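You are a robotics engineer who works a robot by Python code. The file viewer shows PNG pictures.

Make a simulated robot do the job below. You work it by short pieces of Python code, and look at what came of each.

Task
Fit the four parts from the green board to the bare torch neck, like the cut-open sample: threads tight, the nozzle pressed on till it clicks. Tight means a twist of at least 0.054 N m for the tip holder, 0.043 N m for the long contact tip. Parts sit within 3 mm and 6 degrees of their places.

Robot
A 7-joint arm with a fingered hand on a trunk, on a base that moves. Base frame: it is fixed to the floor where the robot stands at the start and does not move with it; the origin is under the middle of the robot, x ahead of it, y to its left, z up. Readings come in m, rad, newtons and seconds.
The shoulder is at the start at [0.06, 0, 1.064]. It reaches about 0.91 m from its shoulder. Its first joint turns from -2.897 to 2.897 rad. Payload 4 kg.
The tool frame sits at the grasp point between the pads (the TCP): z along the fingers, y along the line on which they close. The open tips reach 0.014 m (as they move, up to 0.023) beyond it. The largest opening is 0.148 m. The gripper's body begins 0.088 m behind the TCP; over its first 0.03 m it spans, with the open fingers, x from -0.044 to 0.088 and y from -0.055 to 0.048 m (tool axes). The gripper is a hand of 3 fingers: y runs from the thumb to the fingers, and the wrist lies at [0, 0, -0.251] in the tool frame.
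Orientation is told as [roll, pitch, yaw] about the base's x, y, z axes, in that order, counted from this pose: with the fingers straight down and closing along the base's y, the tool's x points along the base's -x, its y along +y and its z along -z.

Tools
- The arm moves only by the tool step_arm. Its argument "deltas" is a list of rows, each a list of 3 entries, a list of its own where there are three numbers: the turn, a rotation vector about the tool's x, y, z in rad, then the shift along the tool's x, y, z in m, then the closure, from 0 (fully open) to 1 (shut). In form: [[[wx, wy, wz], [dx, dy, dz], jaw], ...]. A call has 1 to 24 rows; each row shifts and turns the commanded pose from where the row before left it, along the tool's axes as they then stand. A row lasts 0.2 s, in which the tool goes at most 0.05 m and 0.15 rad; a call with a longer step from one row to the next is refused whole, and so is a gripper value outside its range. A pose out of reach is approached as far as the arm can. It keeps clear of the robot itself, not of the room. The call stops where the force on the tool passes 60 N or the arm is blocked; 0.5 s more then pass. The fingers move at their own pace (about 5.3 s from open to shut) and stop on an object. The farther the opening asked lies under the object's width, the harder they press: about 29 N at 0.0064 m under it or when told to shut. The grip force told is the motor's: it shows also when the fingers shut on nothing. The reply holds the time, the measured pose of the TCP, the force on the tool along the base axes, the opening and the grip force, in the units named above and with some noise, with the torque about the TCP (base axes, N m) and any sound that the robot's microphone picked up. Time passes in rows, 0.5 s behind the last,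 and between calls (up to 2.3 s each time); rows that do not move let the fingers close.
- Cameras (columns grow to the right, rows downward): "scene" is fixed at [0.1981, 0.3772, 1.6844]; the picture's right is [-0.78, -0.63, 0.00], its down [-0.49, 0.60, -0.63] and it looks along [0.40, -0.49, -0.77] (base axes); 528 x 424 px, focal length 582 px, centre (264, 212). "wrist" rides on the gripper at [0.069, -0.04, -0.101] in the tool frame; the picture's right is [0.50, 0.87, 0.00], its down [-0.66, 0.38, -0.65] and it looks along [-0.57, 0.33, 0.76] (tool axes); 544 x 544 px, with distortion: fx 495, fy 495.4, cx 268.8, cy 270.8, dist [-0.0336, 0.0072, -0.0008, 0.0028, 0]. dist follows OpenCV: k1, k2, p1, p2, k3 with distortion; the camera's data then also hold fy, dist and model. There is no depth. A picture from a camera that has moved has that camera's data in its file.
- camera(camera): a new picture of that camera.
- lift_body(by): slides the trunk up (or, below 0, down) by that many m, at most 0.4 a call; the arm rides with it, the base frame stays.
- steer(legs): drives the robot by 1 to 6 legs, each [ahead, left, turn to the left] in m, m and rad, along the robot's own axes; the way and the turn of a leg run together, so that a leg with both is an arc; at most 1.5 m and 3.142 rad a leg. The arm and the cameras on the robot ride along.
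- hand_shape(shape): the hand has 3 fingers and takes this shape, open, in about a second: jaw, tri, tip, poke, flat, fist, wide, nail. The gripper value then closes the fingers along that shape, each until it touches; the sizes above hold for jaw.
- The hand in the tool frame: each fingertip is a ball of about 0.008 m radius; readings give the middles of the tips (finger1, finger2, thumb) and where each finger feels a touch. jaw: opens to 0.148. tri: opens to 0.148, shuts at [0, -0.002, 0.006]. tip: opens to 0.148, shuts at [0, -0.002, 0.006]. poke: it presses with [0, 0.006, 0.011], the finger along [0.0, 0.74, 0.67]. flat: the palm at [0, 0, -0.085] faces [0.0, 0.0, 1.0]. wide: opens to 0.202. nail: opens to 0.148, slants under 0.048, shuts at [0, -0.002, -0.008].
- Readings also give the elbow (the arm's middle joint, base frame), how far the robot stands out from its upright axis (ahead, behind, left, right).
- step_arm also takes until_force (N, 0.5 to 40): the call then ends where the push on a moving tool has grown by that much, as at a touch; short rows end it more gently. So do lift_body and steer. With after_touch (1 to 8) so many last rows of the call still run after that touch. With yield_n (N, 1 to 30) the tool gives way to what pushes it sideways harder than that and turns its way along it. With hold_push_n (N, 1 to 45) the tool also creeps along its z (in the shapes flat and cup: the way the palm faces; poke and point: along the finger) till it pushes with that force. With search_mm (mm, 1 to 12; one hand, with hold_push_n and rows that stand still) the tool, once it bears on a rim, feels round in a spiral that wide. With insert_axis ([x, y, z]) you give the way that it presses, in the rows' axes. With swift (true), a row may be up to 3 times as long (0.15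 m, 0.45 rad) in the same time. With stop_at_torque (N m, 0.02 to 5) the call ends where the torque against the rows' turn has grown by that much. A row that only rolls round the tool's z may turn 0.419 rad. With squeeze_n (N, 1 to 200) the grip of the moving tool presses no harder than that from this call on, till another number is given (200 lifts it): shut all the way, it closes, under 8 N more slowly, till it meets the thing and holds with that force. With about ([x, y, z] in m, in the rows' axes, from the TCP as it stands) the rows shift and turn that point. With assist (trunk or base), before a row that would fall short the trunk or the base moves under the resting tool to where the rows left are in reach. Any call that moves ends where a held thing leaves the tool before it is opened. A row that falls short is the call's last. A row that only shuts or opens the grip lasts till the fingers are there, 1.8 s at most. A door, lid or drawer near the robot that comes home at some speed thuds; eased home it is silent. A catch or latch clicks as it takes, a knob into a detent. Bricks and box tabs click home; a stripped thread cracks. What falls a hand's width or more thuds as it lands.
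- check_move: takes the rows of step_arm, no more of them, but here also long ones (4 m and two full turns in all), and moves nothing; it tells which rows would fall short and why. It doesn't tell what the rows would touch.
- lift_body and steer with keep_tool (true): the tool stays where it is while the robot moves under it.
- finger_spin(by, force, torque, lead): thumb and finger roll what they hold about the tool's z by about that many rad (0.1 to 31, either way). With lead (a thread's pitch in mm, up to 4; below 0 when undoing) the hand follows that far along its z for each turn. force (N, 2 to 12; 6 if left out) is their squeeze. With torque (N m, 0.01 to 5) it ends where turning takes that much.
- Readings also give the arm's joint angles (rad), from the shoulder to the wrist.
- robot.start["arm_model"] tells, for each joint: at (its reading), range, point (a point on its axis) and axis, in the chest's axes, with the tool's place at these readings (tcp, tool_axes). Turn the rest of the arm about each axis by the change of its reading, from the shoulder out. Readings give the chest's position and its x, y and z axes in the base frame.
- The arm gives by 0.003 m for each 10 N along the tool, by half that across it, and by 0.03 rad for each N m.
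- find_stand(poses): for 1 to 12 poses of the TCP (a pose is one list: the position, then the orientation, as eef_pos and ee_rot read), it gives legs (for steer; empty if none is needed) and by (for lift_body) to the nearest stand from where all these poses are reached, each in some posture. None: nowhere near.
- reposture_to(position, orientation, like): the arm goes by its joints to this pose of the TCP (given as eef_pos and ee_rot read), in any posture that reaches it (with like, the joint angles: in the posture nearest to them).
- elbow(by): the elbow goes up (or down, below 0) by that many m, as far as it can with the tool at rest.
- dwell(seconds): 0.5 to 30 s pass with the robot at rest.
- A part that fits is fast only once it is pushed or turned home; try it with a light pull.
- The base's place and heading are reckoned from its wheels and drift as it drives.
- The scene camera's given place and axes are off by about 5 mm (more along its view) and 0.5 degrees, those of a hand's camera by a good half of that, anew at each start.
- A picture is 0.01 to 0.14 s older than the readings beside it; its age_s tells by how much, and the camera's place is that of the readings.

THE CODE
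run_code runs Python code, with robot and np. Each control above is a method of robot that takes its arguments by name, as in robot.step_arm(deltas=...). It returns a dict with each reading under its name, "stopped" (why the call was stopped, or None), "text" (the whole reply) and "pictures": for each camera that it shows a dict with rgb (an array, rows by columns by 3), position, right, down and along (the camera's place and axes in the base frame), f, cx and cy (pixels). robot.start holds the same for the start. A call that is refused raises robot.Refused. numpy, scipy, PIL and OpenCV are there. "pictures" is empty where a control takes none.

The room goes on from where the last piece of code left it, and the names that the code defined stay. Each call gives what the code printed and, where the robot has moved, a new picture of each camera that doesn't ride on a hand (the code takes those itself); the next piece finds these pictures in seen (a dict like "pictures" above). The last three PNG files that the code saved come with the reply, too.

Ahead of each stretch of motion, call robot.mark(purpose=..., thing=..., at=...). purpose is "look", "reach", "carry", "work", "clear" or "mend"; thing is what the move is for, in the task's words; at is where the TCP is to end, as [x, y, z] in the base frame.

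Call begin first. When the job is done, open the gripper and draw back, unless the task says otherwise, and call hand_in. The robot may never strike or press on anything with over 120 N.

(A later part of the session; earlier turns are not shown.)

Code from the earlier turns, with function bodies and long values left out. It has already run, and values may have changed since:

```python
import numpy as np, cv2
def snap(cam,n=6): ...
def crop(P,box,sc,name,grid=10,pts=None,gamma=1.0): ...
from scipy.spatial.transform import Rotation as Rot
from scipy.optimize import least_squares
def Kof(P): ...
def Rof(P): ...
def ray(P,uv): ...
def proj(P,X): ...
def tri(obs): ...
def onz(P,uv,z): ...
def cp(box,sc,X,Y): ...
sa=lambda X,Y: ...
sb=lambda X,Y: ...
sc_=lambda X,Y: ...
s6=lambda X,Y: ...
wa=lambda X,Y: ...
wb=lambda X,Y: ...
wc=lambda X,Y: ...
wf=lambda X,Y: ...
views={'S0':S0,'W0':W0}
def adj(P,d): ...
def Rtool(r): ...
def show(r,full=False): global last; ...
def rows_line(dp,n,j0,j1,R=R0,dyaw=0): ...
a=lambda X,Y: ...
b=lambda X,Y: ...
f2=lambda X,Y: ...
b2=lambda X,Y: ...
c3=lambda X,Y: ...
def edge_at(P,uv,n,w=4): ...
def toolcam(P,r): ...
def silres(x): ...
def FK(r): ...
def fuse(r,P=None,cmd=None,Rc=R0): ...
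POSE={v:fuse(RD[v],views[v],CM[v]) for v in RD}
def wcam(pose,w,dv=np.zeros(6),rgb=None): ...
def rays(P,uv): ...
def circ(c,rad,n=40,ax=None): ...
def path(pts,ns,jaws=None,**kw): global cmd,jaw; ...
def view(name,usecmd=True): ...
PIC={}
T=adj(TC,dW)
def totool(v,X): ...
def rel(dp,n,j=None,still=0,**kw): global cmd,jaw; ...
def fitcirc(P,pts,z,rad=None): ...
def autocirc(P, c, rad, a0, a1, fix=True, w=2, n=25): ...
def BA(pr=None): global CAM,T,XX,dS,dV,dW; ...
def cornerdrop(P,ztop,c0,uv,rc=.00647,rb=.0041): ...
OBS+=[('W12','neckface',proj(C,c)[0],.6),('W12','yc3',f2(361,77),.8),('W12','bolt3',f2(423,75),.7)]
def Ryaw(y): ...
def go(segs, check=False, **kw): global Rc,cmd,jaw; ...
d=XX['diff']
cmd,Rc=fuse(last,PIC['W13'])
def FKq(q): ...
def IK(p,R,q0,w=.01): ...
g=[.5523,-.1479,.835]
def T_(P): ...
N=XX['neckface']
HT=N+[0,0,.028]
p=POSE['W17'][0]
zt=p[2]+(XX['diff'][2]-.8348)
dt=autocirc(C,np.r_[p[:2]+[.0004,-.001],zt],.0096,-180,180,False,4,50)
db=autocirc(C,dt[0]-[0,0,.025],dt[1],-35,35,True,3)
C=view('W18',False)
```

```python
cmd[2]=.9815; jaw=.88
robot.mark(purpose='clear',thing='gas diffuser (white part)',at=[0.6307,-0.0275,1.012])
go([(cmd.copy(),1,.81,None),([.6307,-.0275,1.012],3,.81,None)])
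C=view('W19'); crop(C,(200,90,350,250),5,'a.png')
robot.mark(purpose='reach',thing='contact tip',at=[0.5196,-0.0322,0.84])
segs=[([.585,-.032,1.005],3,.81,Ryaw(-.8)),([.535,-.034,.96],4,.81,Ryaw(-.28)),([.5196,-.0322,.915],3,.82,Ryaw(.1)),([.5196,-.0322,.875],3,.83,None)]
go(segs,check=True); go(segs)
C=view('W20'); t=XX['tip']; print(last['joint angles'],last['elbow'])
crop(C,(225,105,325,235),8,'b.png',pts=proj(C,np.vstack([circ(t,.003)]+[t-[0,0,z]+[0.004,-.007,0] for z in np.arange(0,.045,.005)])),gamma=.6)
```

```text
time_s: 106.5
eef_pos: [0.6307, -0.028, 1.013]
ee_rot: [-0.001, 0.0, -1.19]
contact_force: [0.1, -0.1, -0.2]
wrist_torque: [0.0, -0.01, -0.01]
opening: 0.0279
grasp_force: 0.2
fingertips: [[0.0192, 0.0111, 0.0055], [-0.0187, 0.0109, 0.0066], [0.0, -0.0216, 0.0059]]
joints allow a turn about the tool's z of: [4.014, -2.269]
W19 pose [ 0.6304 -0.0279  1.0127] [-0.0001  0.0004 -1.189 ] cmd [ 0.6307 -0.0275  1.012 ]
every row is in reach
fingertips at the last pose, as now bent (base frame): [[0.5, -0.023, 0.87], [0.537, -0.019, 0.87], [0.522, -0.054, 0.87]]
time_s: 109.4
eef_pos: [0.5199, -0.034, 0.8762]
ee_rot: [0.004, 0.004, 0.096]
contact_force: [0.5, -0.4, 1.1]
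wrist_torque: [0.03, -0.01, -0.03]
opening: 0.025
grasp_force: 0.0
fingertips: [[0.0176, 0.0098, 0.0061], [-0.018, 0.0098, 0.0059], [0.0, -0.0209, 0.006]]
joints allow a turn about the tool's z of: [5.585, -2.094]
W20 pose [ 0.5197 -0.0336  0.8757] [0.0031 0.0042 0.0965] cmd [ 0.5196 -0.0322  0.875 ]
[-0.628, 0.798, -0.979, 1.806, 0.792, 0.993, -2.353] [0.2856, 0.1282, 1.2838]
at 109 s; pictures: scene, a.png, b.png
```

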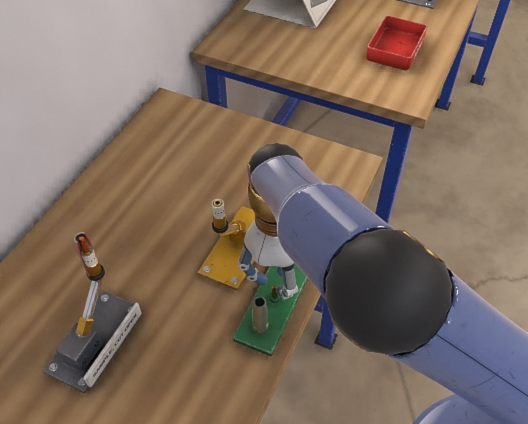

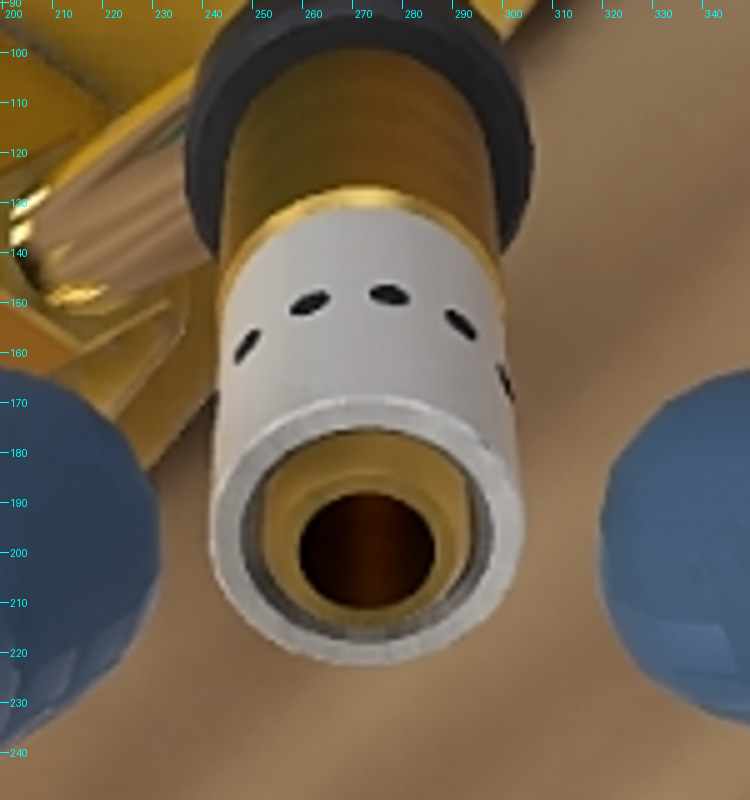

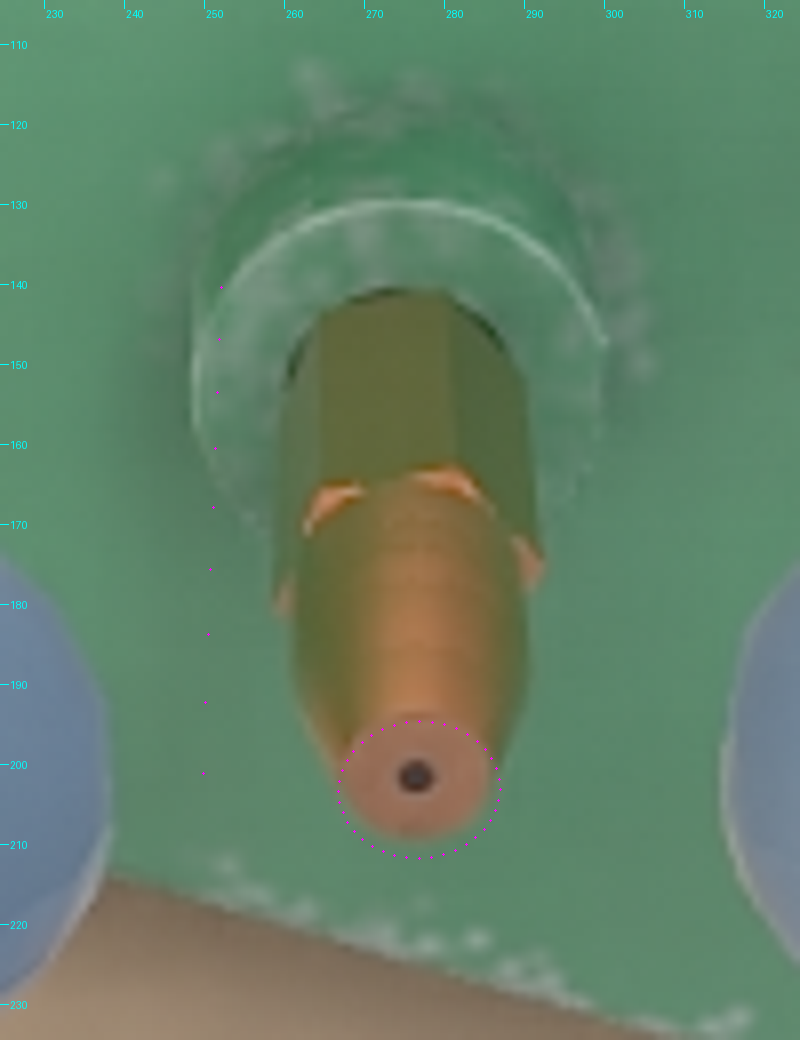

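```python
views['W20']=PIC['W20']; q=lambda X,Y:cp((225,105),8,X,Y)
OBS+=[('W20','tip',q(415.5,776),.3)]
BA(['tip','noz','neckface','g1','ring'])
C=CAM['W20']; t=XX['tip']
def hexpts(x,z,ks): return np.array([[t[0]+x[0]*np.cos(x[1]+k*np.pi/3),t[1]+x[0]*np.sin(x[1]+k*np.pi/3),z] for k in ks])
up=[q(272,612),q(318,487),q(458,466),q(547,568)]; lo=[q(322,308),q(446,290),q(527,385)]
def f(x): return np.r_[(proj(C,hexpts(x,x[2],[2,1,0,-1]))-up).ravel(),(proj(C,hexpts(x,x[3],[1,0,-1]))-lo).ravel()]
rr=least_squares(f,[.005,np.radians(195),.837,.822],x_scale=[.001,.1,.001,.001]); print(rr.x,np.degrees(rr.x[1]),rr.fun.round(1))
print(autocirc(C,np.r_[t[:2],rr.x[3]],.009,-80,80,False,3))
```

```text
cost 31.050254116292965 115 
dS [-0.0006  0.0003  0.0095  0.0008 -0.0101  0.0024] 
dW [-0.0026  0.0005 -0.0018  0.0039  0.0033  0.0045] [0.0004 0.0018 0.0022 0.0014 0.0014 0.0018]
g1 [ 0.5941 -0.1717  0.8128] [0.59 0.43 2.94]
neckface [ 0.6305 -0.0283  0.961 ] [0.29 0.26 2.82]
noz [0.5035 0.0259 0.8973] [0.46 0.52 2.86]
ring [ 0.6305 -0.0283  0.9353] [0.35 0.33 3.01]
tip [ 0.5196 -0.0323  0.8538] [0.47 0.42 2.92]
big W0 bolt3 [0.1963 0.7192]
W0 [-0.32 -0.15  0.16  0.73 -0.36  0.21]
W1 [-0.   -0.06 -0.15 -0.03  0.29 -0.05]
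W2 [-0.09 -0.07  0.11  0.35 -0.09  0.19]
W3 [ 0.37  0.25 -0.08 -0.65  0.43  0.1 ]
W4 [ 0.19 -0.04 -0.01 -0.17  0.22  0.21]
W6 [-0.26 -0.37 -0.35 -0.75 -0.05 -0.15]
W7 [-0.08  0.11  0.02  0.05  0.08 -0.  ]
W11 [ 0.01  0.06  0.17 -0.47 -0.14 -0.59]
W12 [-0.04 -0.   -0.06 -0.09  0.24  0.02]
W20 [ 0.21  0.28  0.22  0.04 -0.03 -0.  ]
[0.0056 3.4026 0.8399 0.8243] 194.95314182965288 [-0.1 -0.5  0.1  0.5  0.2  0.4 -0.  -0.3 -0.5  0.3  0.4 -0.   0.4 -0.3]
(array([ 0.5197, -0.0322,  0.8243]), np.float64(0.009349679295446393), np.float64(0.00021425692038495227))
at 109 s; pictures: none, as the robot has not moved
```

```python
Rt=Rot.from_rotvec([-.002,-.003,0]).as_matrix()@Ryaw(.264)
go([([.5196,-.0315,.8395],5,.86,Rt)])
C=view('W21')
HX=rr.x.copy()
crop(C,(215,160,335,300),7,'b.png',pts=proj(C,np.vstack([circ(t,.0027),hexpts(HX,HX[2],range(6)),hexpts(HX,HX[3],range(6))])),gamma=.6)
c,_,_=autocirc(C,t,.0007,-180,180,True,2); print(c,totool('W21',c))
```

```text
time_s: 110.8
eef_pos: [0.5194, -0.0311, 0.8406]
ee_rot: [0.001, -0.002, 0.258]
contact_force: [-0.3, -0.2, 0.3]
wrist_torque: [-0.03, 0.03, -0.01]
opening: 0.019
grasp_force: 0.1
fingertips: [[0.0153, 0.0087, 0.006], [-0.0156, 0.0089, 0.0056], [0.0008, -0.0176, 0.006]]
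joints allow a turn about the tool's z of: [5.76, -1.92]
W21 pose [ 0.5198 -0.0311  0.8408] [-0.0002 -0.0008  0.2593] cmd [ 0.5196 -0.0315  0.8395]
[ 0.5199 -0.0319  0.8538] [ 0.0002 -0.0008 -0.0129]
at 111 s; pictures: scene, b.png
```

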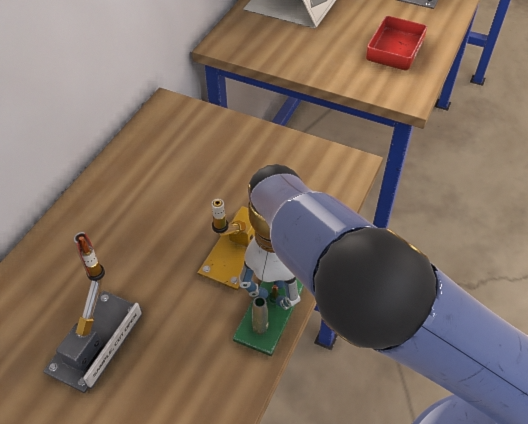

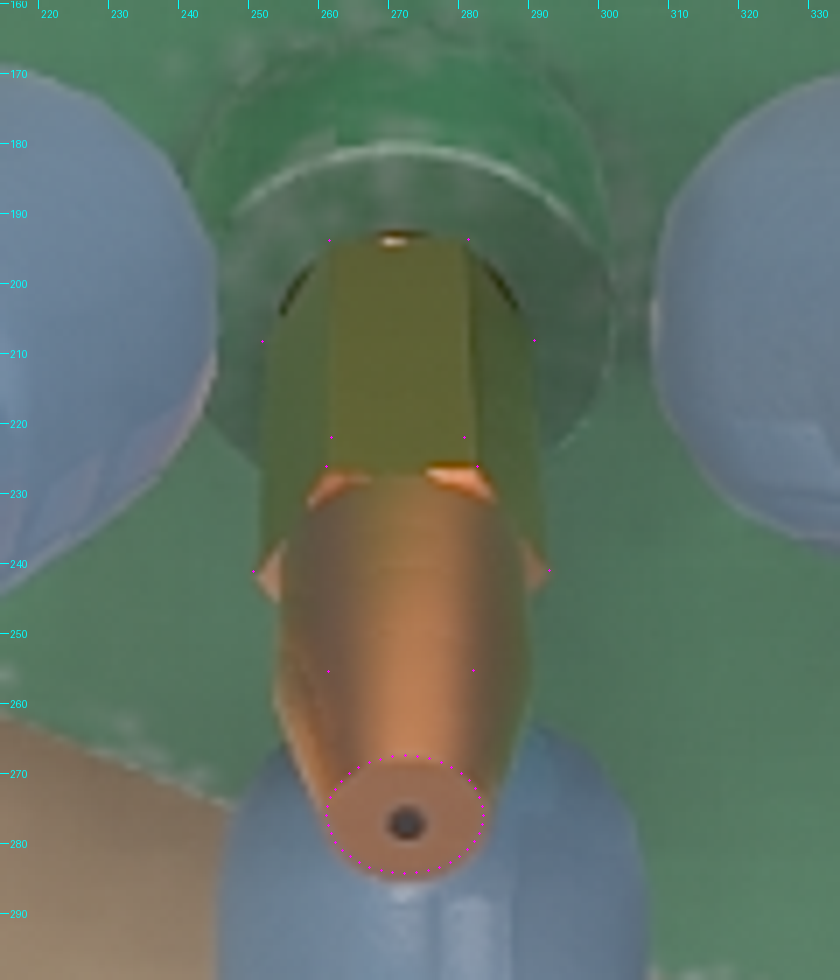

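```python
g=[.5198,-.0319,.839]
go([(g,1,1,None),(g,3,1,None)],squeeze_n=15)
C=view('W22')
crop(C,(215,160,335,300),7,'b.png',pts=proj(C,np.vstack([circ(t,.0027),hexpts(HX,HX[2],range(6)),hexpts(HX,HX[3],range(6))])),gamma=.6)
```

```text
time_s: 112.5
eef_pos: [0.5206, -0.0333, 0.8392]
ee_rot: [-0.001, -0.001, 0.258]
contact_force: [0.2, -1.4, 0.7]
mean force: [0.34, -1.22, -0.15]
wrist_torque: [-0.01, 0.03, 0.0]
opening: 0.0042
grasp_force: 14.5
fingertips: [[0.0092, 0.005, 0.005], [-0.0106, 0.0056, 0.0055], [0.0002, -0.0088, 0.0058]]
touch: [[0.0036, 0.0047, 0.0049], [-0.0048, 0.0042, 0.0066], [-0.0012, -0.0042, 0.0058]]
joints allow a turn about the tool's z of: [5.76, -1.92]
W22 pose [ 0.5198 -0.0327  0.8401] [-0.0007 -0.0003  0.2587] cmd [ 0.5198 -0.0319  0.839 ]
at 113 s; pictures: scene, b.png
```

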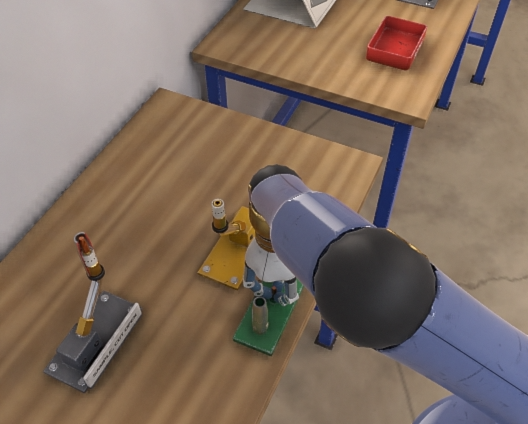

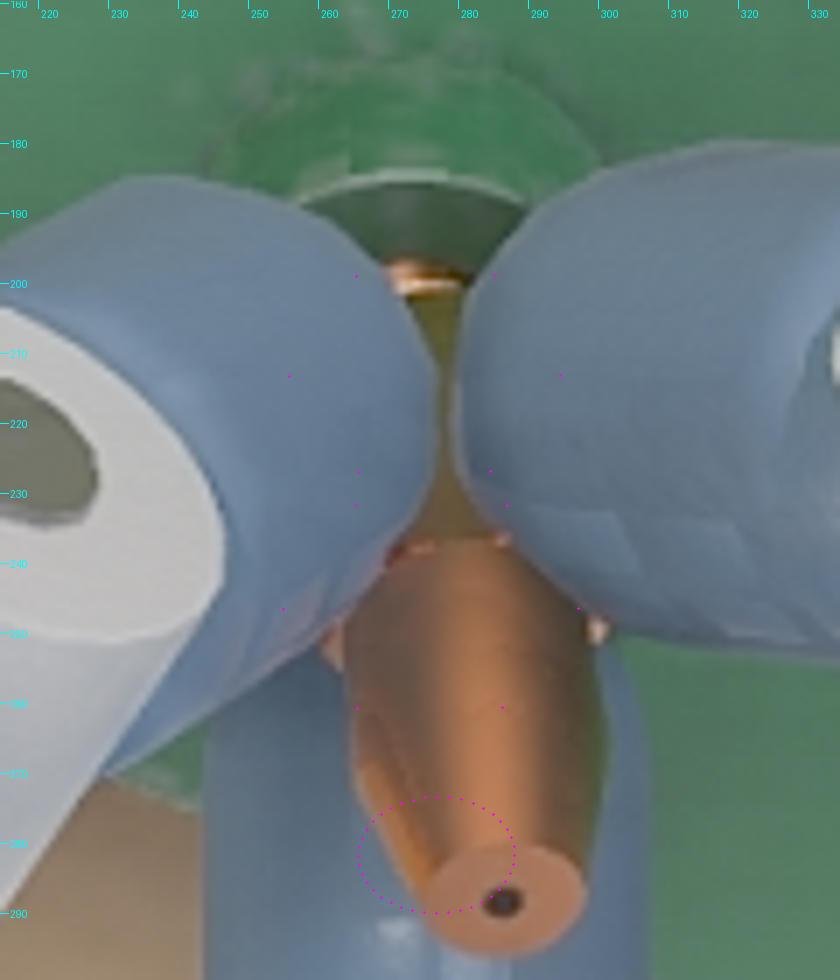

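```python
robot.mark(purpose='mend',thing='contact tip: stand it upright in the grip',at=[0.5203,-0.0344,0.839])
go([([.5203,-.0344,.8385],3,1,None)],until_force=6)
C=view('W23')
crop(C,(215,160,335,310),7,'b.png',pts=proj(C,np.vstack([circ(t,.0027),hexpts(HX,HX[2],range(6)),hexpts(HX,HX[3],range(6)),circ(np.r_[t[:2],HX[3]],.00935)])),gamma=.6)
```

```text
time_s: 113.4
eef_pos: [0.5192, -0.0332, 0.8392]
ee_rot: [0.001, -0.001, 0.258]
contact_force: [-0.1, -0.1, 0.7]
wrist_torque: [-0.01, -0.02, -0.03]
opening: 0.0042
grasp_force: 15.2
fingertips: [[0.0092, 0.005, 0.005], [-0.0083, 0.0054, 0.006], [0.0002, -0.0088, 0.0058]]
touch: [[0.0038, 0.0036, 0.0044], [-0.004, 0.0043, 0.0061], [-0.0013, -0.0038, 0.0063]]
joints allow a turn about the tool's z of: [5.76, -1.92]
W23 pose [ 0.5197 -0.0335  0.8396] [0.0002 0.0002 0.2587] cmd [ 0.5203 -0.0344  0.8385]
at 113 s; pictures: scene, b.png
```

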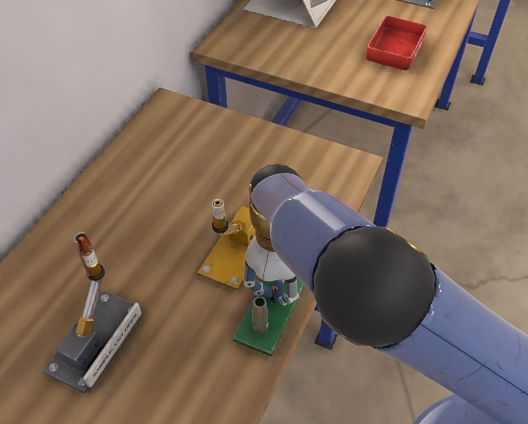

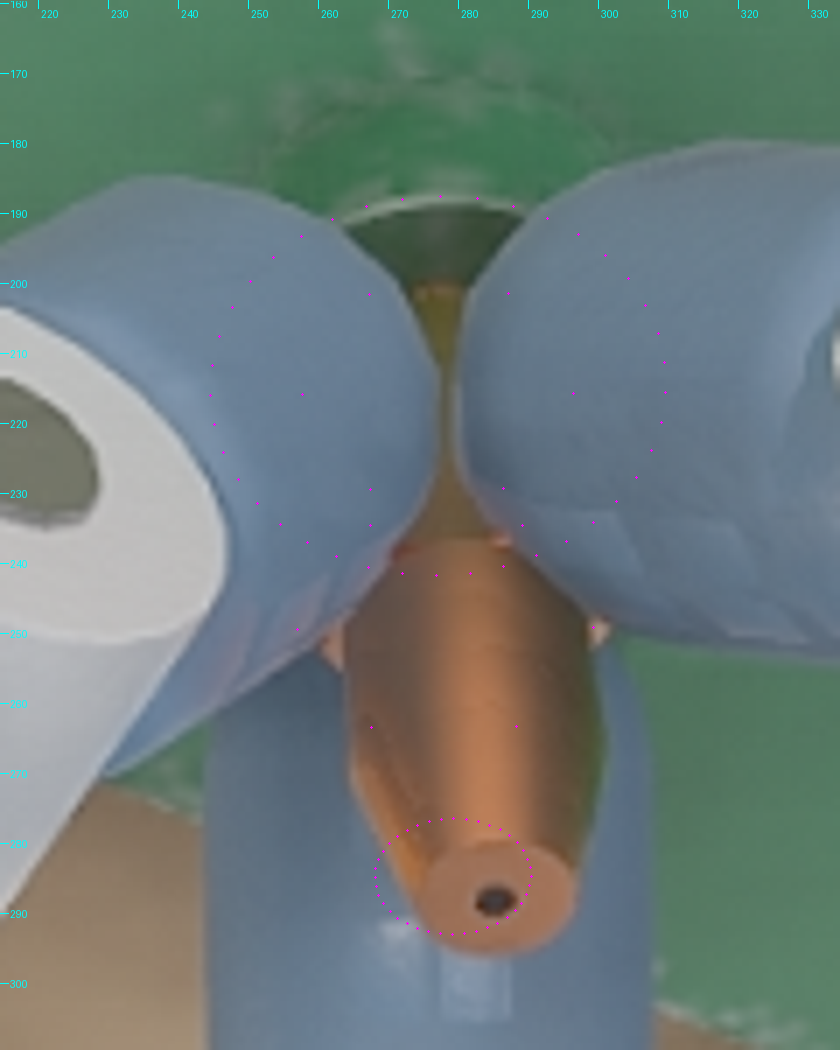

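```python
go([([.5214,-.0364,.8385],3,1,None)],until_force=6)
C=view('W24')
crop(C,(215,160,335,310),7,'b.png',pts=proj(C,np.vstack([circ(t,.0027),hexpts(HX,HX[2],range(6)),hexpts(HX,HX[3],range(6)),circ(np.r_[t[:2],HX[3]],.00935)])),gamma=.6)
```

```text
time_s: 114.4
eef_pos: [0.5205, -0.0343, 0.8395]
ee_rot: [0.002, -0.001, 0.258]
contact_force: [-2.3, 2.0, 0.8]
wrist_torque: [0.07, 0.0, -0.03]
opening: 0.0041
grasp_force: 15.3
fingertips: [[0.0092, 0.005, 0.005], [-0.0098, 0.0064, 0.006], [-0.0001, -0.0082, 0.0055]]
touch: [[0.0046, 0.0043, 0.0061], [-0.0046, 0.0037, 0.0061], [-0.0007, -0.0027, 0.006]]
joints allow a turn about the tool's z of: [5.76, -1.92]
W24 pose [ 0.5211 -0.0351  0.8397] [ 0.0011 -0.0001  0.2589] cmd [ 0.5214 -0.0364  0.8385]
at 114 s; pictures: scene, b.png
```

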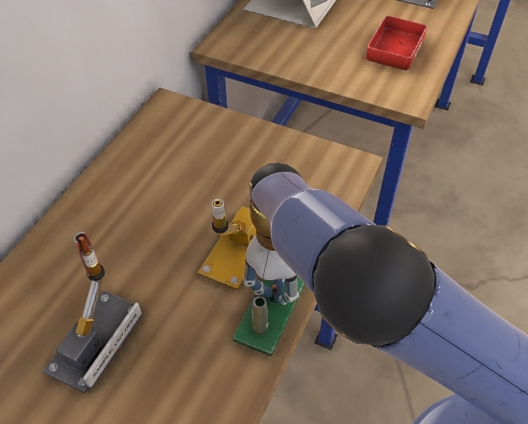

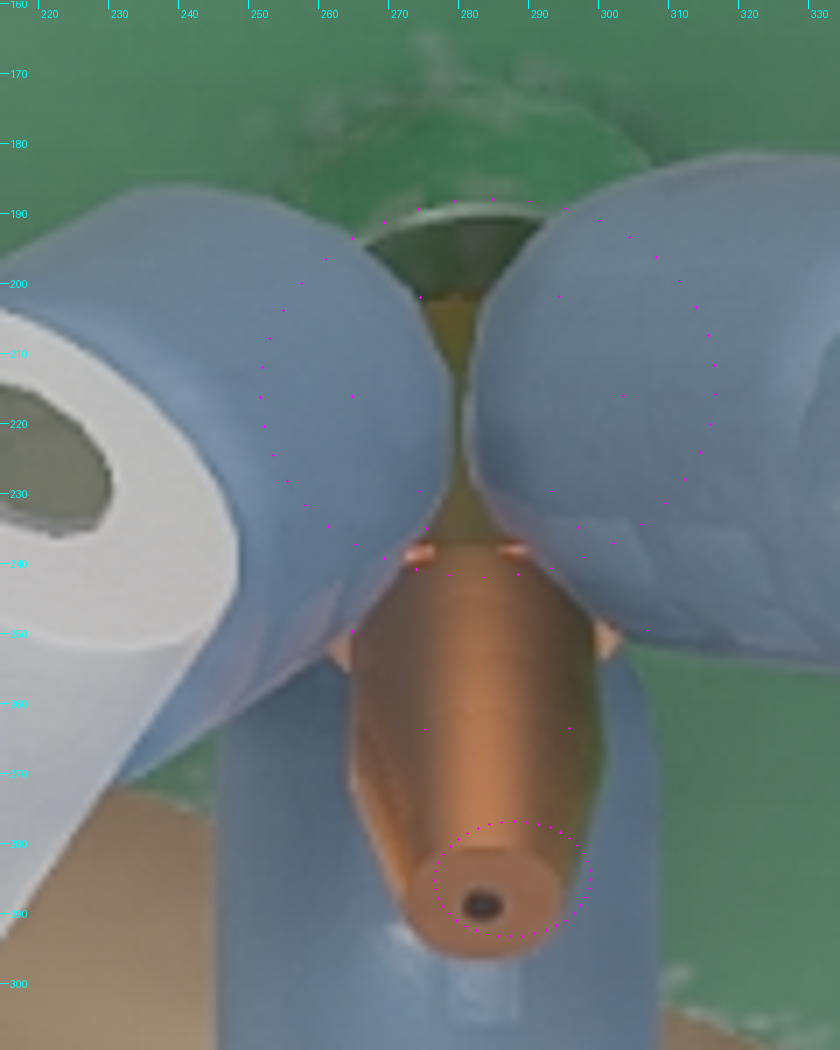

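```python
robot.mark(purpose='carry',thing='contact tip',at=[0.631,-0.0305,1.008])
go([([.5207,-.0353,.843],1,1,None),([.5207,-.0353,.865],3,1,None),([.527,-.036,.96],3,1,None),([.57,-.034,1.025],3,1,None),([.6312,-.0304,1.034],4,1,None)])
C=view('W25'); N=XX['neckface']; HT=N+[0,0,.028]; print(last['joint angles'],last['elbow'])
crop(C,(225,115,335,305),6,'b.png',pts=proj(C,np.vstack([circ(HT,.0041)])),gamma=.7)
S=snap('scene'); crop(S,(185,165,250,240),12,'a.png')
```

```text
time_s: 117.6
eef_pos: [0.6315, -0.0307, 1.0352]
ee_rot: [0.0, 0.002, 0.259]
contact_force: [-0.6, 0.7, -0.3]
wrist_torque: [0.01, -0.01, 0.0]
opening: 0.0049
grasp_force: 15.0
fingertips: [[0.0086, 0.0064, 0.0049], [-0.0103, 0.0057, 0.0047], [-0.0001, -0.0082, 0.0055]]
touch: [[0.0049, 0.004, 0.0051], [-0.0055, 0.0042, 0.0042], [-0.0007, -0.0027, 0.006]]
joints allow a turn about the tool's z of: [5.411, -0.873]
W25 pose [ 0.6308 -0.0307  1.0351] [-0.0011  0.0017  0.2588] cmd [ 0.6312 -0.0304  1.034 ]
[-0.384, 0.874, -0.981, 1.011, 0.689, 1.552, -2.225] [0.3225, 0.0734, 1.2618]
at 118 s; pictures: scene, b.png, a.png
```

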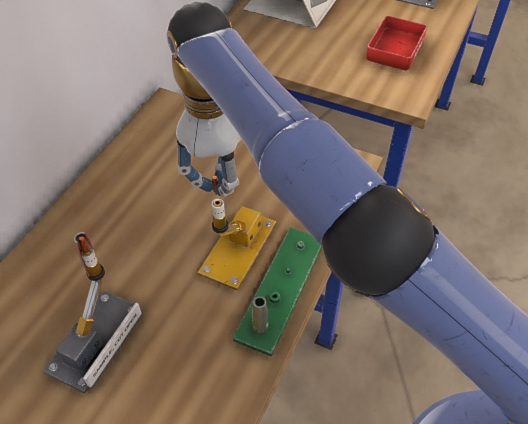

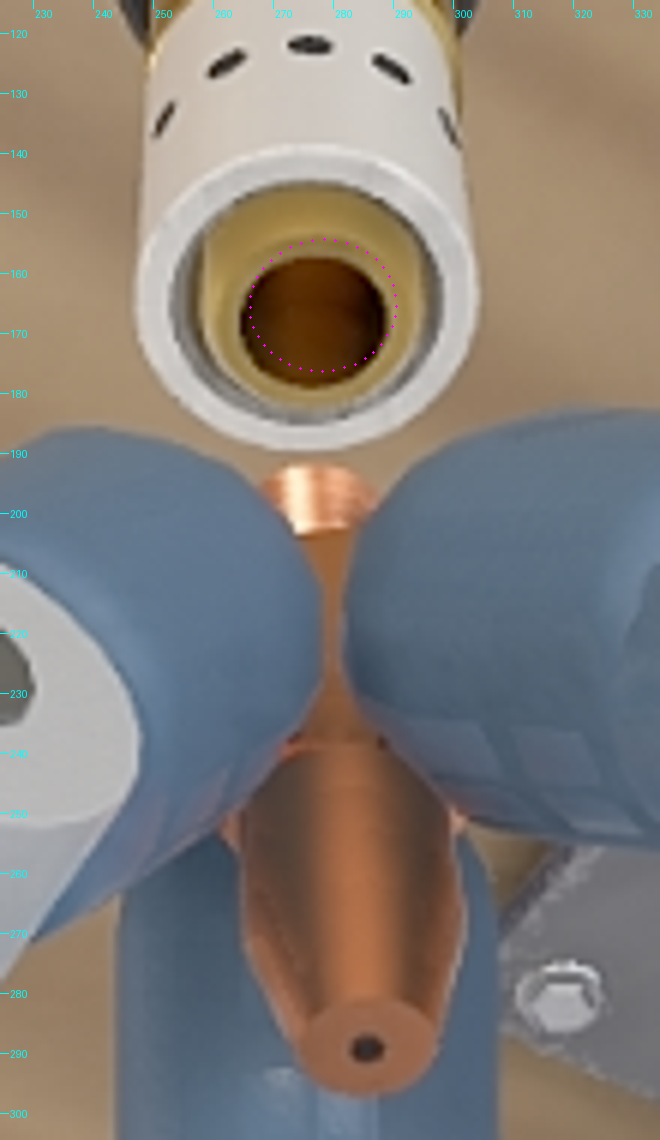

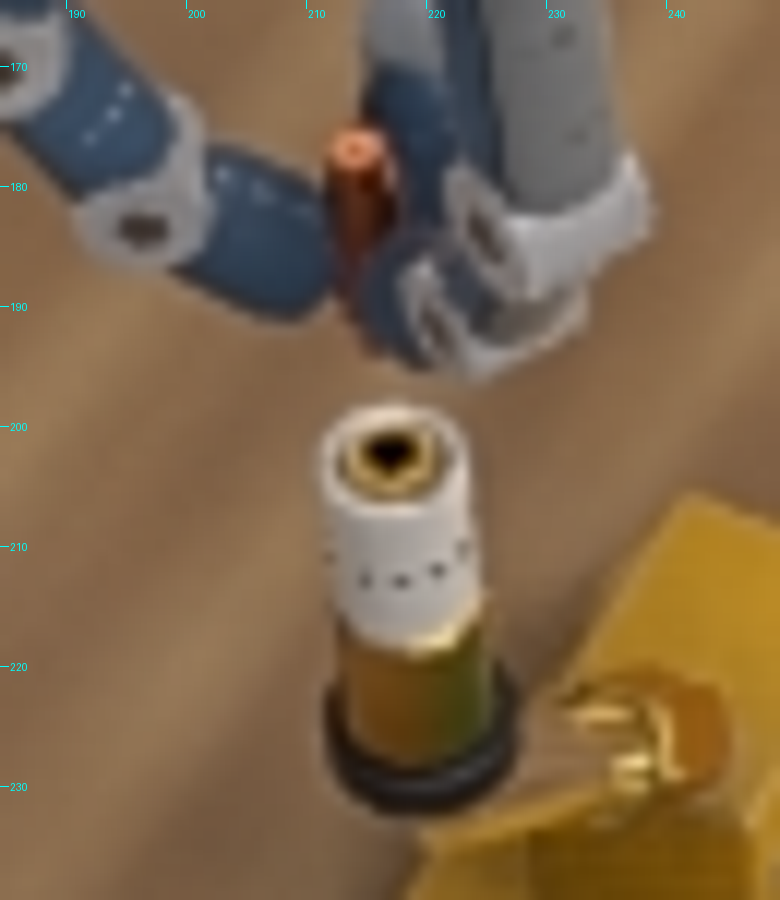

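```python
q=lambda X,Y:cp((225,115),6,X,Y)
TP=T_(C)
ztop=.8397-XX['tip'][2]
top=onz(TP,q(367,1049),ztop); print('top',top)
zh=.8397-HX[2]; zs=.8397-HX[3]
a=onz(TP,q(216,826),zh); b=onz(TP,q(468,818),zh); print('hex',(a+b)/2,np.linalg.norm(a-b)/2)
tow=np.r_[T['position'][:2],0]; tow/=np.linalg.norm(tow)
print('hex from edge',onz(TP,q(340,742),zh)-tow*.00485)
print('shoulder',onz(TP,q(326,531),zs)-tow*.00485)
for L in(.006,.007,.008,.009,.010): print(L,onz(TP,q(317,464),zs+L)-tow*.0039)
cb=autocirc(C,HT+[.001,0,0],.00413,-180,180,True,3); print(cb,totool('W25',cb[0]))
SS=adj(S,dS); e=cp((185,165),12,391,453)-proj(SS,HT)[0]; print(e)
X,res=tri([(SS,cp((185,165),12,354,149)-e),(C,q(367,1049))]); print(X,res,totool('W25',X))
crop(C,(255,180,305,215),18,'b.png')
```

```text
top [-0.0008  0.0034 -0.0141]
hex [-0.0005  0.0024 -0.0002] 0.005558330176606544
hex from edge [-0.0009  0.0026 -0.0002]
shoulder [-0.0005  0.002   0.0154]
0.006 [0.0002 0.0013 0.0214]
0.007 [-0.0004  0.0016  0.0224]
0.008 [-0.0009  0.0019  0.0234]
0.009 [-0.0014  0.0023  0.0244]
0.01 [-0.0019  0.0026  0.0254]
(array([ 0.6316, -0.0279,  0.989 ]), np.float64(0.004146099435646849), np.float64(3.88870164580518e-05)) [-0.0016  0.0025  0.046 ]
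[-0.1474 -0.127 ]
[ 0.6308 -0.027   1.0489] [-0.5601 -0.5996  0.077  -0.1142] [-0.0009  0.0035 -0.0138]
at 118 s; pictures: b.png
```

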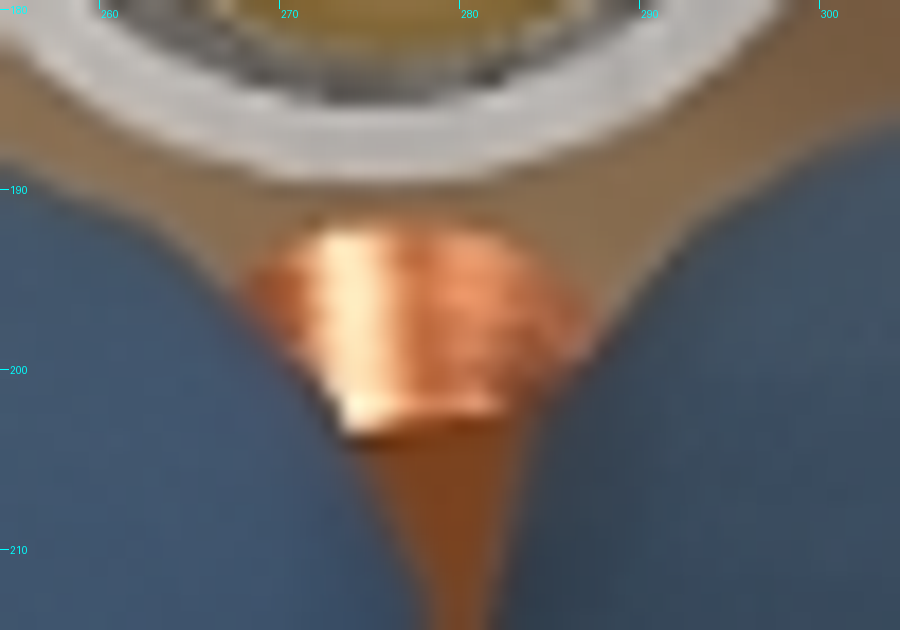

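```python
go([([.632,-.0299,1.0145],4,1,None)])
C=view('W26')
crop(C,(225,145,335,305),7,'b.png',pts=proj(C,np.vstack([circ(HT,.0041)])),gamma=.8)
DT=N+[0,0,.025]
C25=wcam(POSE['W25'],dW,rgb=PIC['W25']['rgb'])
d25=autocirc(C25,np.r_[cb[0][:2],DT[2]],.0076,-70,70,True,3); print(d25, d25[0]-cb[0])
d26=autocirc(C,DT,.0076,-70,70,True,4); print(d26); print('bore in tool',totool('W26',d26[0]-(d25[0]-cb[0])))
```

```text
time_s: 118.7
eef_pos: [0.6301, -0.0316, 1.0149]
ee_rot: [0.0, 0.0, 0.259]
contact_force: [-0.2, 0.0, 1.5]
wrist_torque: [-0.01, 0.02, -0.02]
opening: 0.0049
grasp_force: 15.1
fingertips: [[0.0086, 0.0064, 0.0049], [-0.0103, 0.0057, 0.0047], [-0.0001, -0.0082, 0.0055]]
touch: [[0.0041, 0.0035, 0.0046], [-0.0049, 0.0043, 0.0062], [-0.0006, -0.0027, 0.0058]]
joints allow a turn about the tool's z of: [5.411, -0.873]
W26 pose [ 0.6312 -0.0312  1.0153] [-0.0002  0.0005  0.2592] cmd [ 0.632  -0.0299  1.0145]
(array([ 0.6321, -0.0279,  0.986 ]), np.float64(0.00760569026277447), np.float64(4.3799352060113015e-05)) [ 0.0004  0.     -0.003 ]
(array([ 0.6309, -0.0277,  0.986 ]), np.float64(0.007602710529909392), np.float64(2.515996858828401e-05))
bore in tool [-0.0001  0.0036  0.0262]
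at 119 s; pictures: scene, b.png
```

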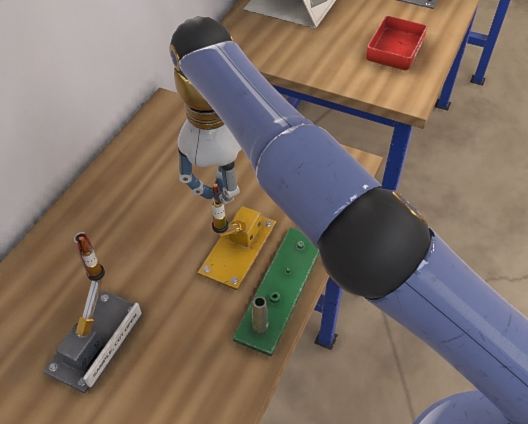

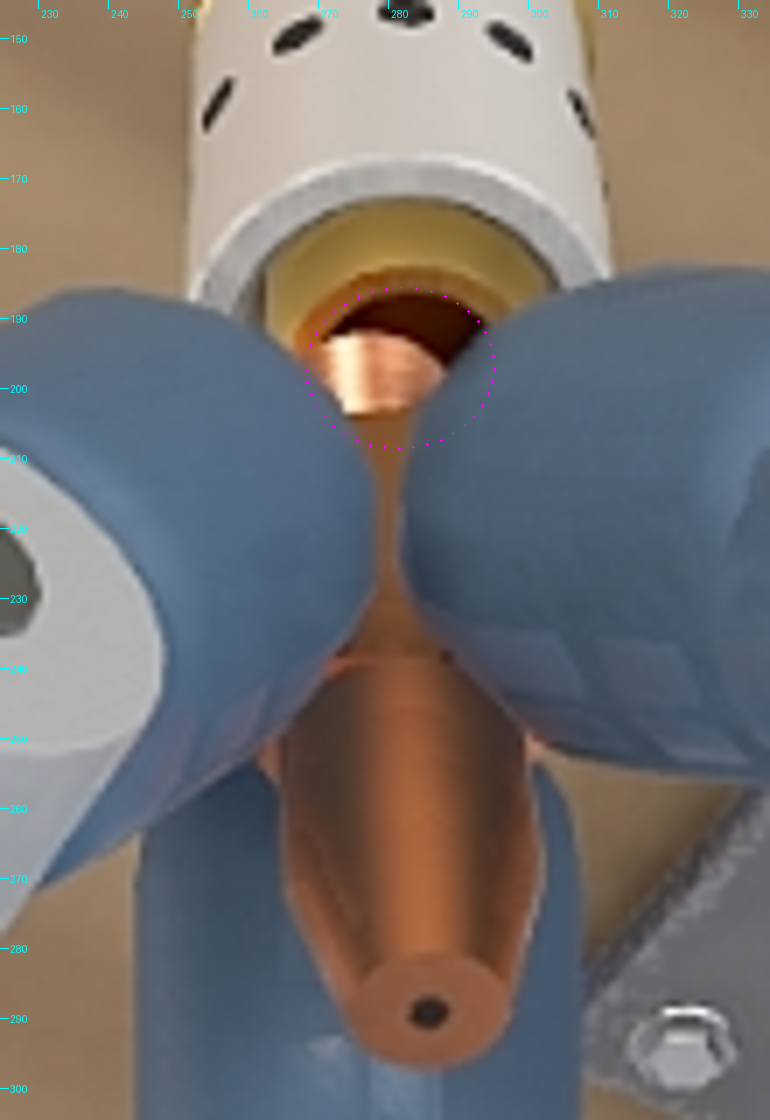

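```python
go([([.6315,-.0286,1.0127],2,1,None)],until_force=3)
C=view('W27')
crop(C,(225,145,335,305),7,'b.png',pts=proj(C,np.vstack([circ(HT,.0041)])),gamma=.8)
d26=autocirc(C,DT,.0076,-60,60,True,4); print(d26); print('bore in tool',totool('W27',d26[0]-(d25[0]-cb[0])))
```

```text
time_s: 119.5
eef_pos: [0.6321, -0.0295, 1.0136]
ee_rot: [0.0, 0.0, 0.259]
contact_force: [-0.5, -0.6, 0.1]
wrist_torque: [0.03, 0.03, 0.0]
opening: 0.0049
grasp_force: 14.7
fingertips: [[0.0086, 0.0064, 0.0049], [-0.0103, 0.0057, 0.0047], [-0.0001, -0.0082, 0.0055]]
touch: [[0.0036, 0.0035, 0.0057], [-0.006, 0.0044, 0.0053], [-0.0006, -0.0032, 0.0065]]
joints allow a turn about the tool's z of: [5.411, -0.873]
W27 pose [ 0.6321 -0.0295  1.0135] [-0.0007  0.0001  0.2592] cmd [ 0.6315 -0.0286  1.0127]
(array([ 0.6313, -0.0277,  0.986 ]), np.float64(0.007604290102913388), np.float64(5.198443113838729e-05))
bore in tool [0.0007 0.0021 0.0245]
at 120 s; pictures: scene, b.png
```

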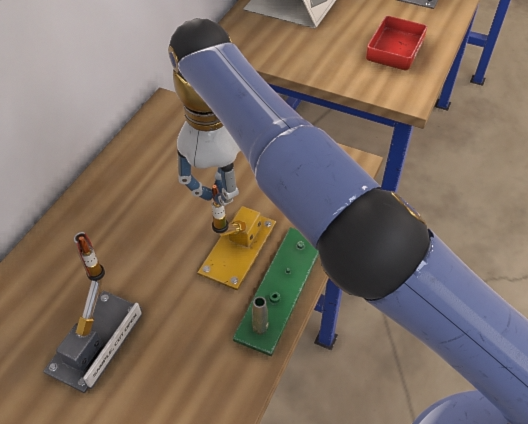

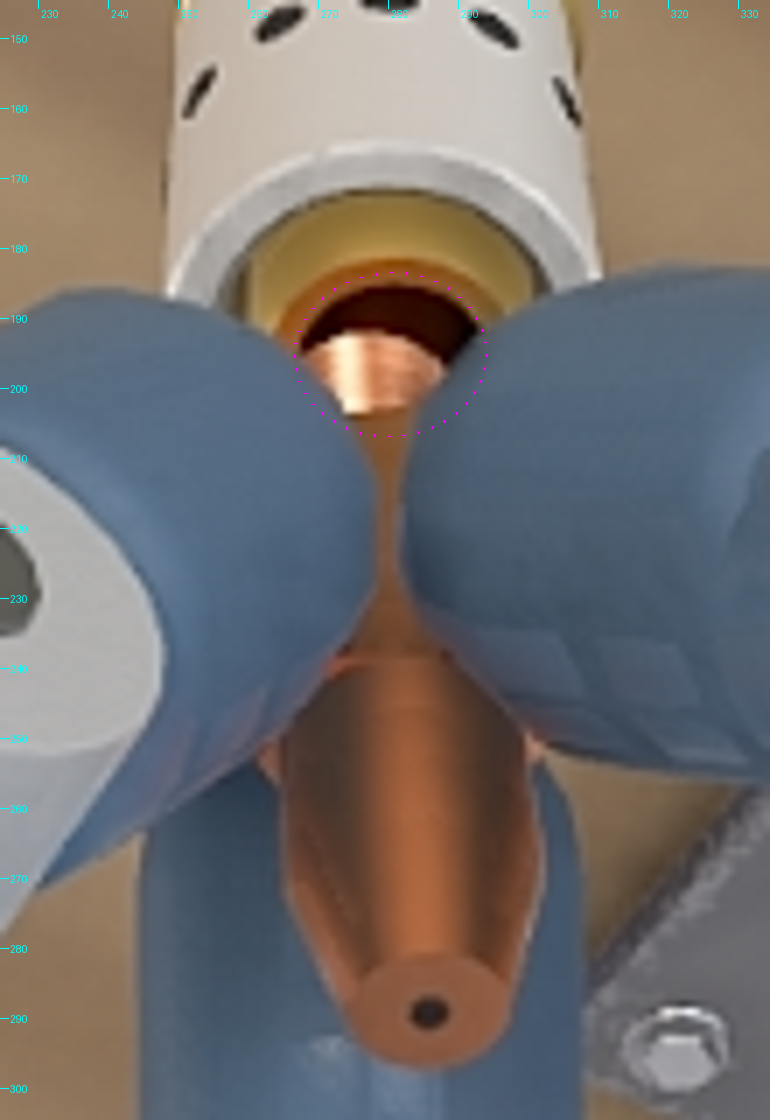

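```python
go([([.6300,-.0285,1.0118],2,1,None),([.6301,-.0286,1.004],8,1,None)],until_force=3)
C=view('W28',False)
crop(C,(225,145,335,305),7,'b.png',pts=proj(C,np.vstack([circ(HT,.0041)])),gamma=.8)
d26=autocirc(C,DT,.0076,-40,40,True,4); print(d26); print('bore in tool',totool('W28',d26[0]-(d25[0]-cb[0])))
```

```text
time_s: 121.4
eef_pos: [0.6302, -0.0306, 1.0091]
ee_rot: [0.0, 0.0, 0.259]
contact_force: [1.5, -2.3, -1.7]
wrist_torque: [0.01, 0.01, 0.01]
opening: 0.0049
grasp_force: 15.5
fingertips: [[0.0091, 0.0044, 0.0045], [-0.0103, 0.0057, 0.0047], [0.0001, -0.0087, 0.0059]]
touch: [[0.0039, 0.0034, 0.0048], [-0.0051, 0.0041, 0.0053], [-0.0007, -0.0045, 0.0056]]
joints allow a turn about the tool's z of: [5.411, -0.873]
stopped in row 7: the force on the tool changed by as much as was asked; the commanded pose now lies on the row's line, as far along as the tool got
W28 pose [ 0.6305 -0.03    1.0093] [0.0008 0.0001 0.2588] cmd [ 0.6301 -0.0286  1.004 ]
(array([ 0.6297, -0.0279,  0.986 ]), np.float64(0.0075908939251292835), np.float64(0.0003854303510894783))
bore in tool [0.0007 0.0023 0.0203]
at 121 s; pictures: scene, b.png
```

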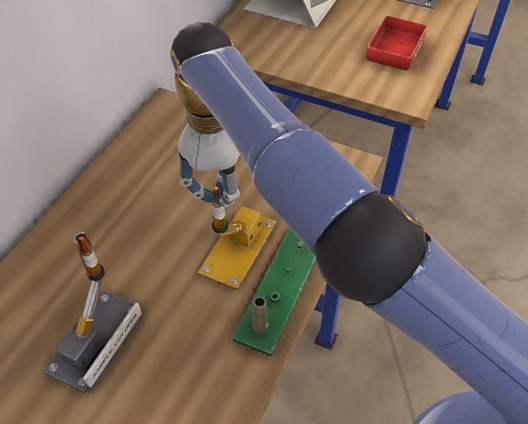

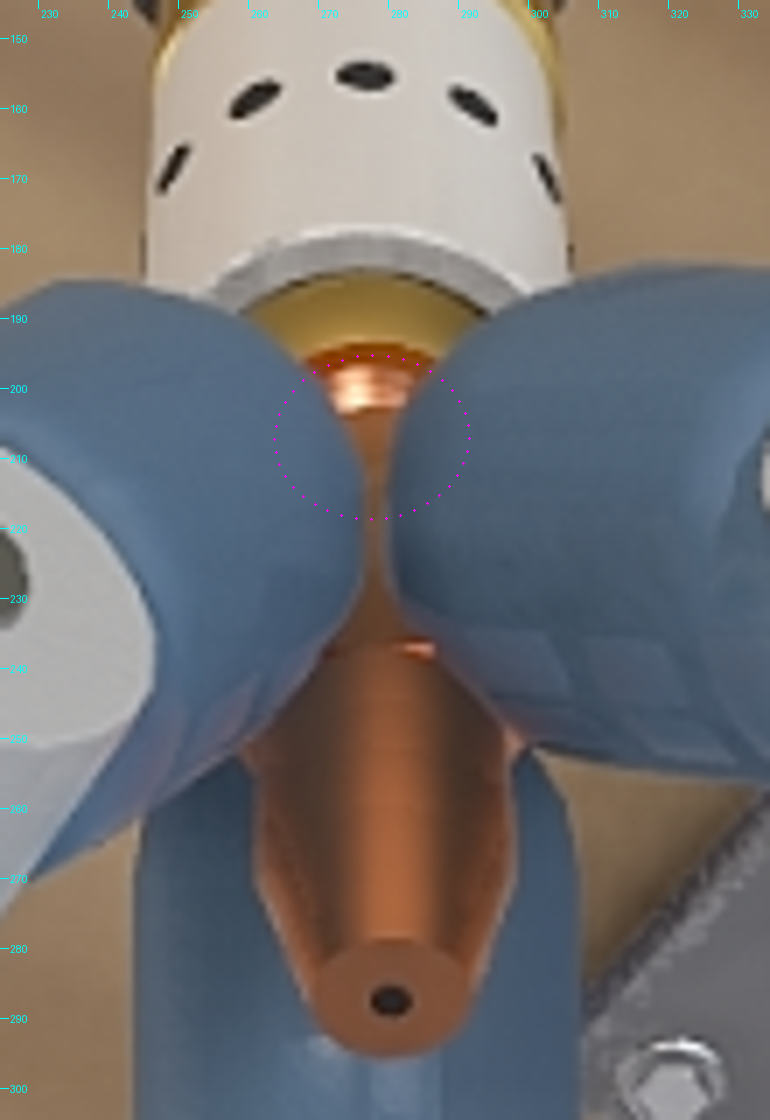

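```python
cmd[2]=1.009
robot.mark(purpose='work',thing='contact tip',at=[0.6305,-0.029,1.003])
rel([.0004,-.0007,0],1,still=4,hold_push_n=3)
C=view('W29',False)
crop(C,(225,145,335,305),6,'a.png',pts=proj(C,np.vstack([circ(HT,.0041)])),gamma=.8)
if POSE['W29'][0][2]<1.0105:
    r=show(robot.finger_spin(by=28,force=10,torque=0.07,lead=1.1),True)
    C=view('W30',False)
    crop(C,(215,145,345,320),6,'b.png',pts=proj(C,np.vstack([circ(HT,.0053),circ(HT+[0,0,.0295],.0027)])),gamma=.8)
    S=snap('scene'); crop(S,(185,165,250,240),12,'c.png')
```

```text
time_s: 122.5
eef_pos: [0.6302, -0.0307, 1.0086]
ee_rot: [-0.002, -0.001, 0.26]
contact_force: [0.9, -0.6, 3.4]
mean force: [0.48, -0.89, 3.52]
wrist_torque: [0.04, -0.01, -0.01]
opening: 0.005
grasp_force: 15.5
fingertips: [[0.0091, 0.0044, 0.0045], [-0.0103, 0.0057, 0.0047], [0.0001, -0.0087, 0.0059]]
touch: [[0.0033, 0.0037, 0.0048], [-0.0053, 0.004, 0.0046], [-0.0003, -0.0038, 0.0053]]
joints allow a turn about the tool's z of: [5.411, -0.873]
W29 pose [ 0.6305 -0.0302  1.009 ] [ 0.0002 -0.0013  0.259 ] cmd [ 0.6305 -0.0293  1.009 ]
time_s: 179.9
eef_pos: [0.6307, -0.0285, 1.003]
ee_rot: [-0.002, -0.018, 1.475]
contact_force: [0.6, 0.1, 0.5]
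mean force: [0.54, 0.16, 0.01]
wrist_torque: [0.01, -0.03, 0.02]
opening: 0.0108
grasp_force: 0.0
shape: tip
fingertips: [[0.0111, 0.0042, 0.0052], [-0.0104, 0.0057, 0.0061], [0.0004, -0.0119, 0.0051]]
touch: [[0.0049, 0.0022, 0.0043], [-0.0043, 0.0018, 0.005], [-0.0004, -0.0049, 0.0048]]
joint angles: [-0.295, 0.799, -0.695, 1.096, 0.503, 1.401, 2.913]
elbow: [0.3158, 0.0547, 1.2767]
trunk travel left (down, up): [-0.498, 0.092]
robot x, y, heading: [0.001, 0.0006, -0.0]
stands out: [0.69, 0.285, 0.315, 0.261]
chest position: [0.0003, -0.0004, 1.0646]
chest axes: [[1.0, 0.0, -0.0001], [0.0, 1.0, -0.0001], [0.0001, 0.0001, 1.0]]
fingers rolled: 23.911
strokes: 8
W30 pose [ 0.6309 -0.0283  1.0038] [ 0.0115 -0.016   1.4742] cmd [ 0.6305 -0.0293  1.009 ]
at 180 s; pictures: scene, a.png, b.png, c.png
```

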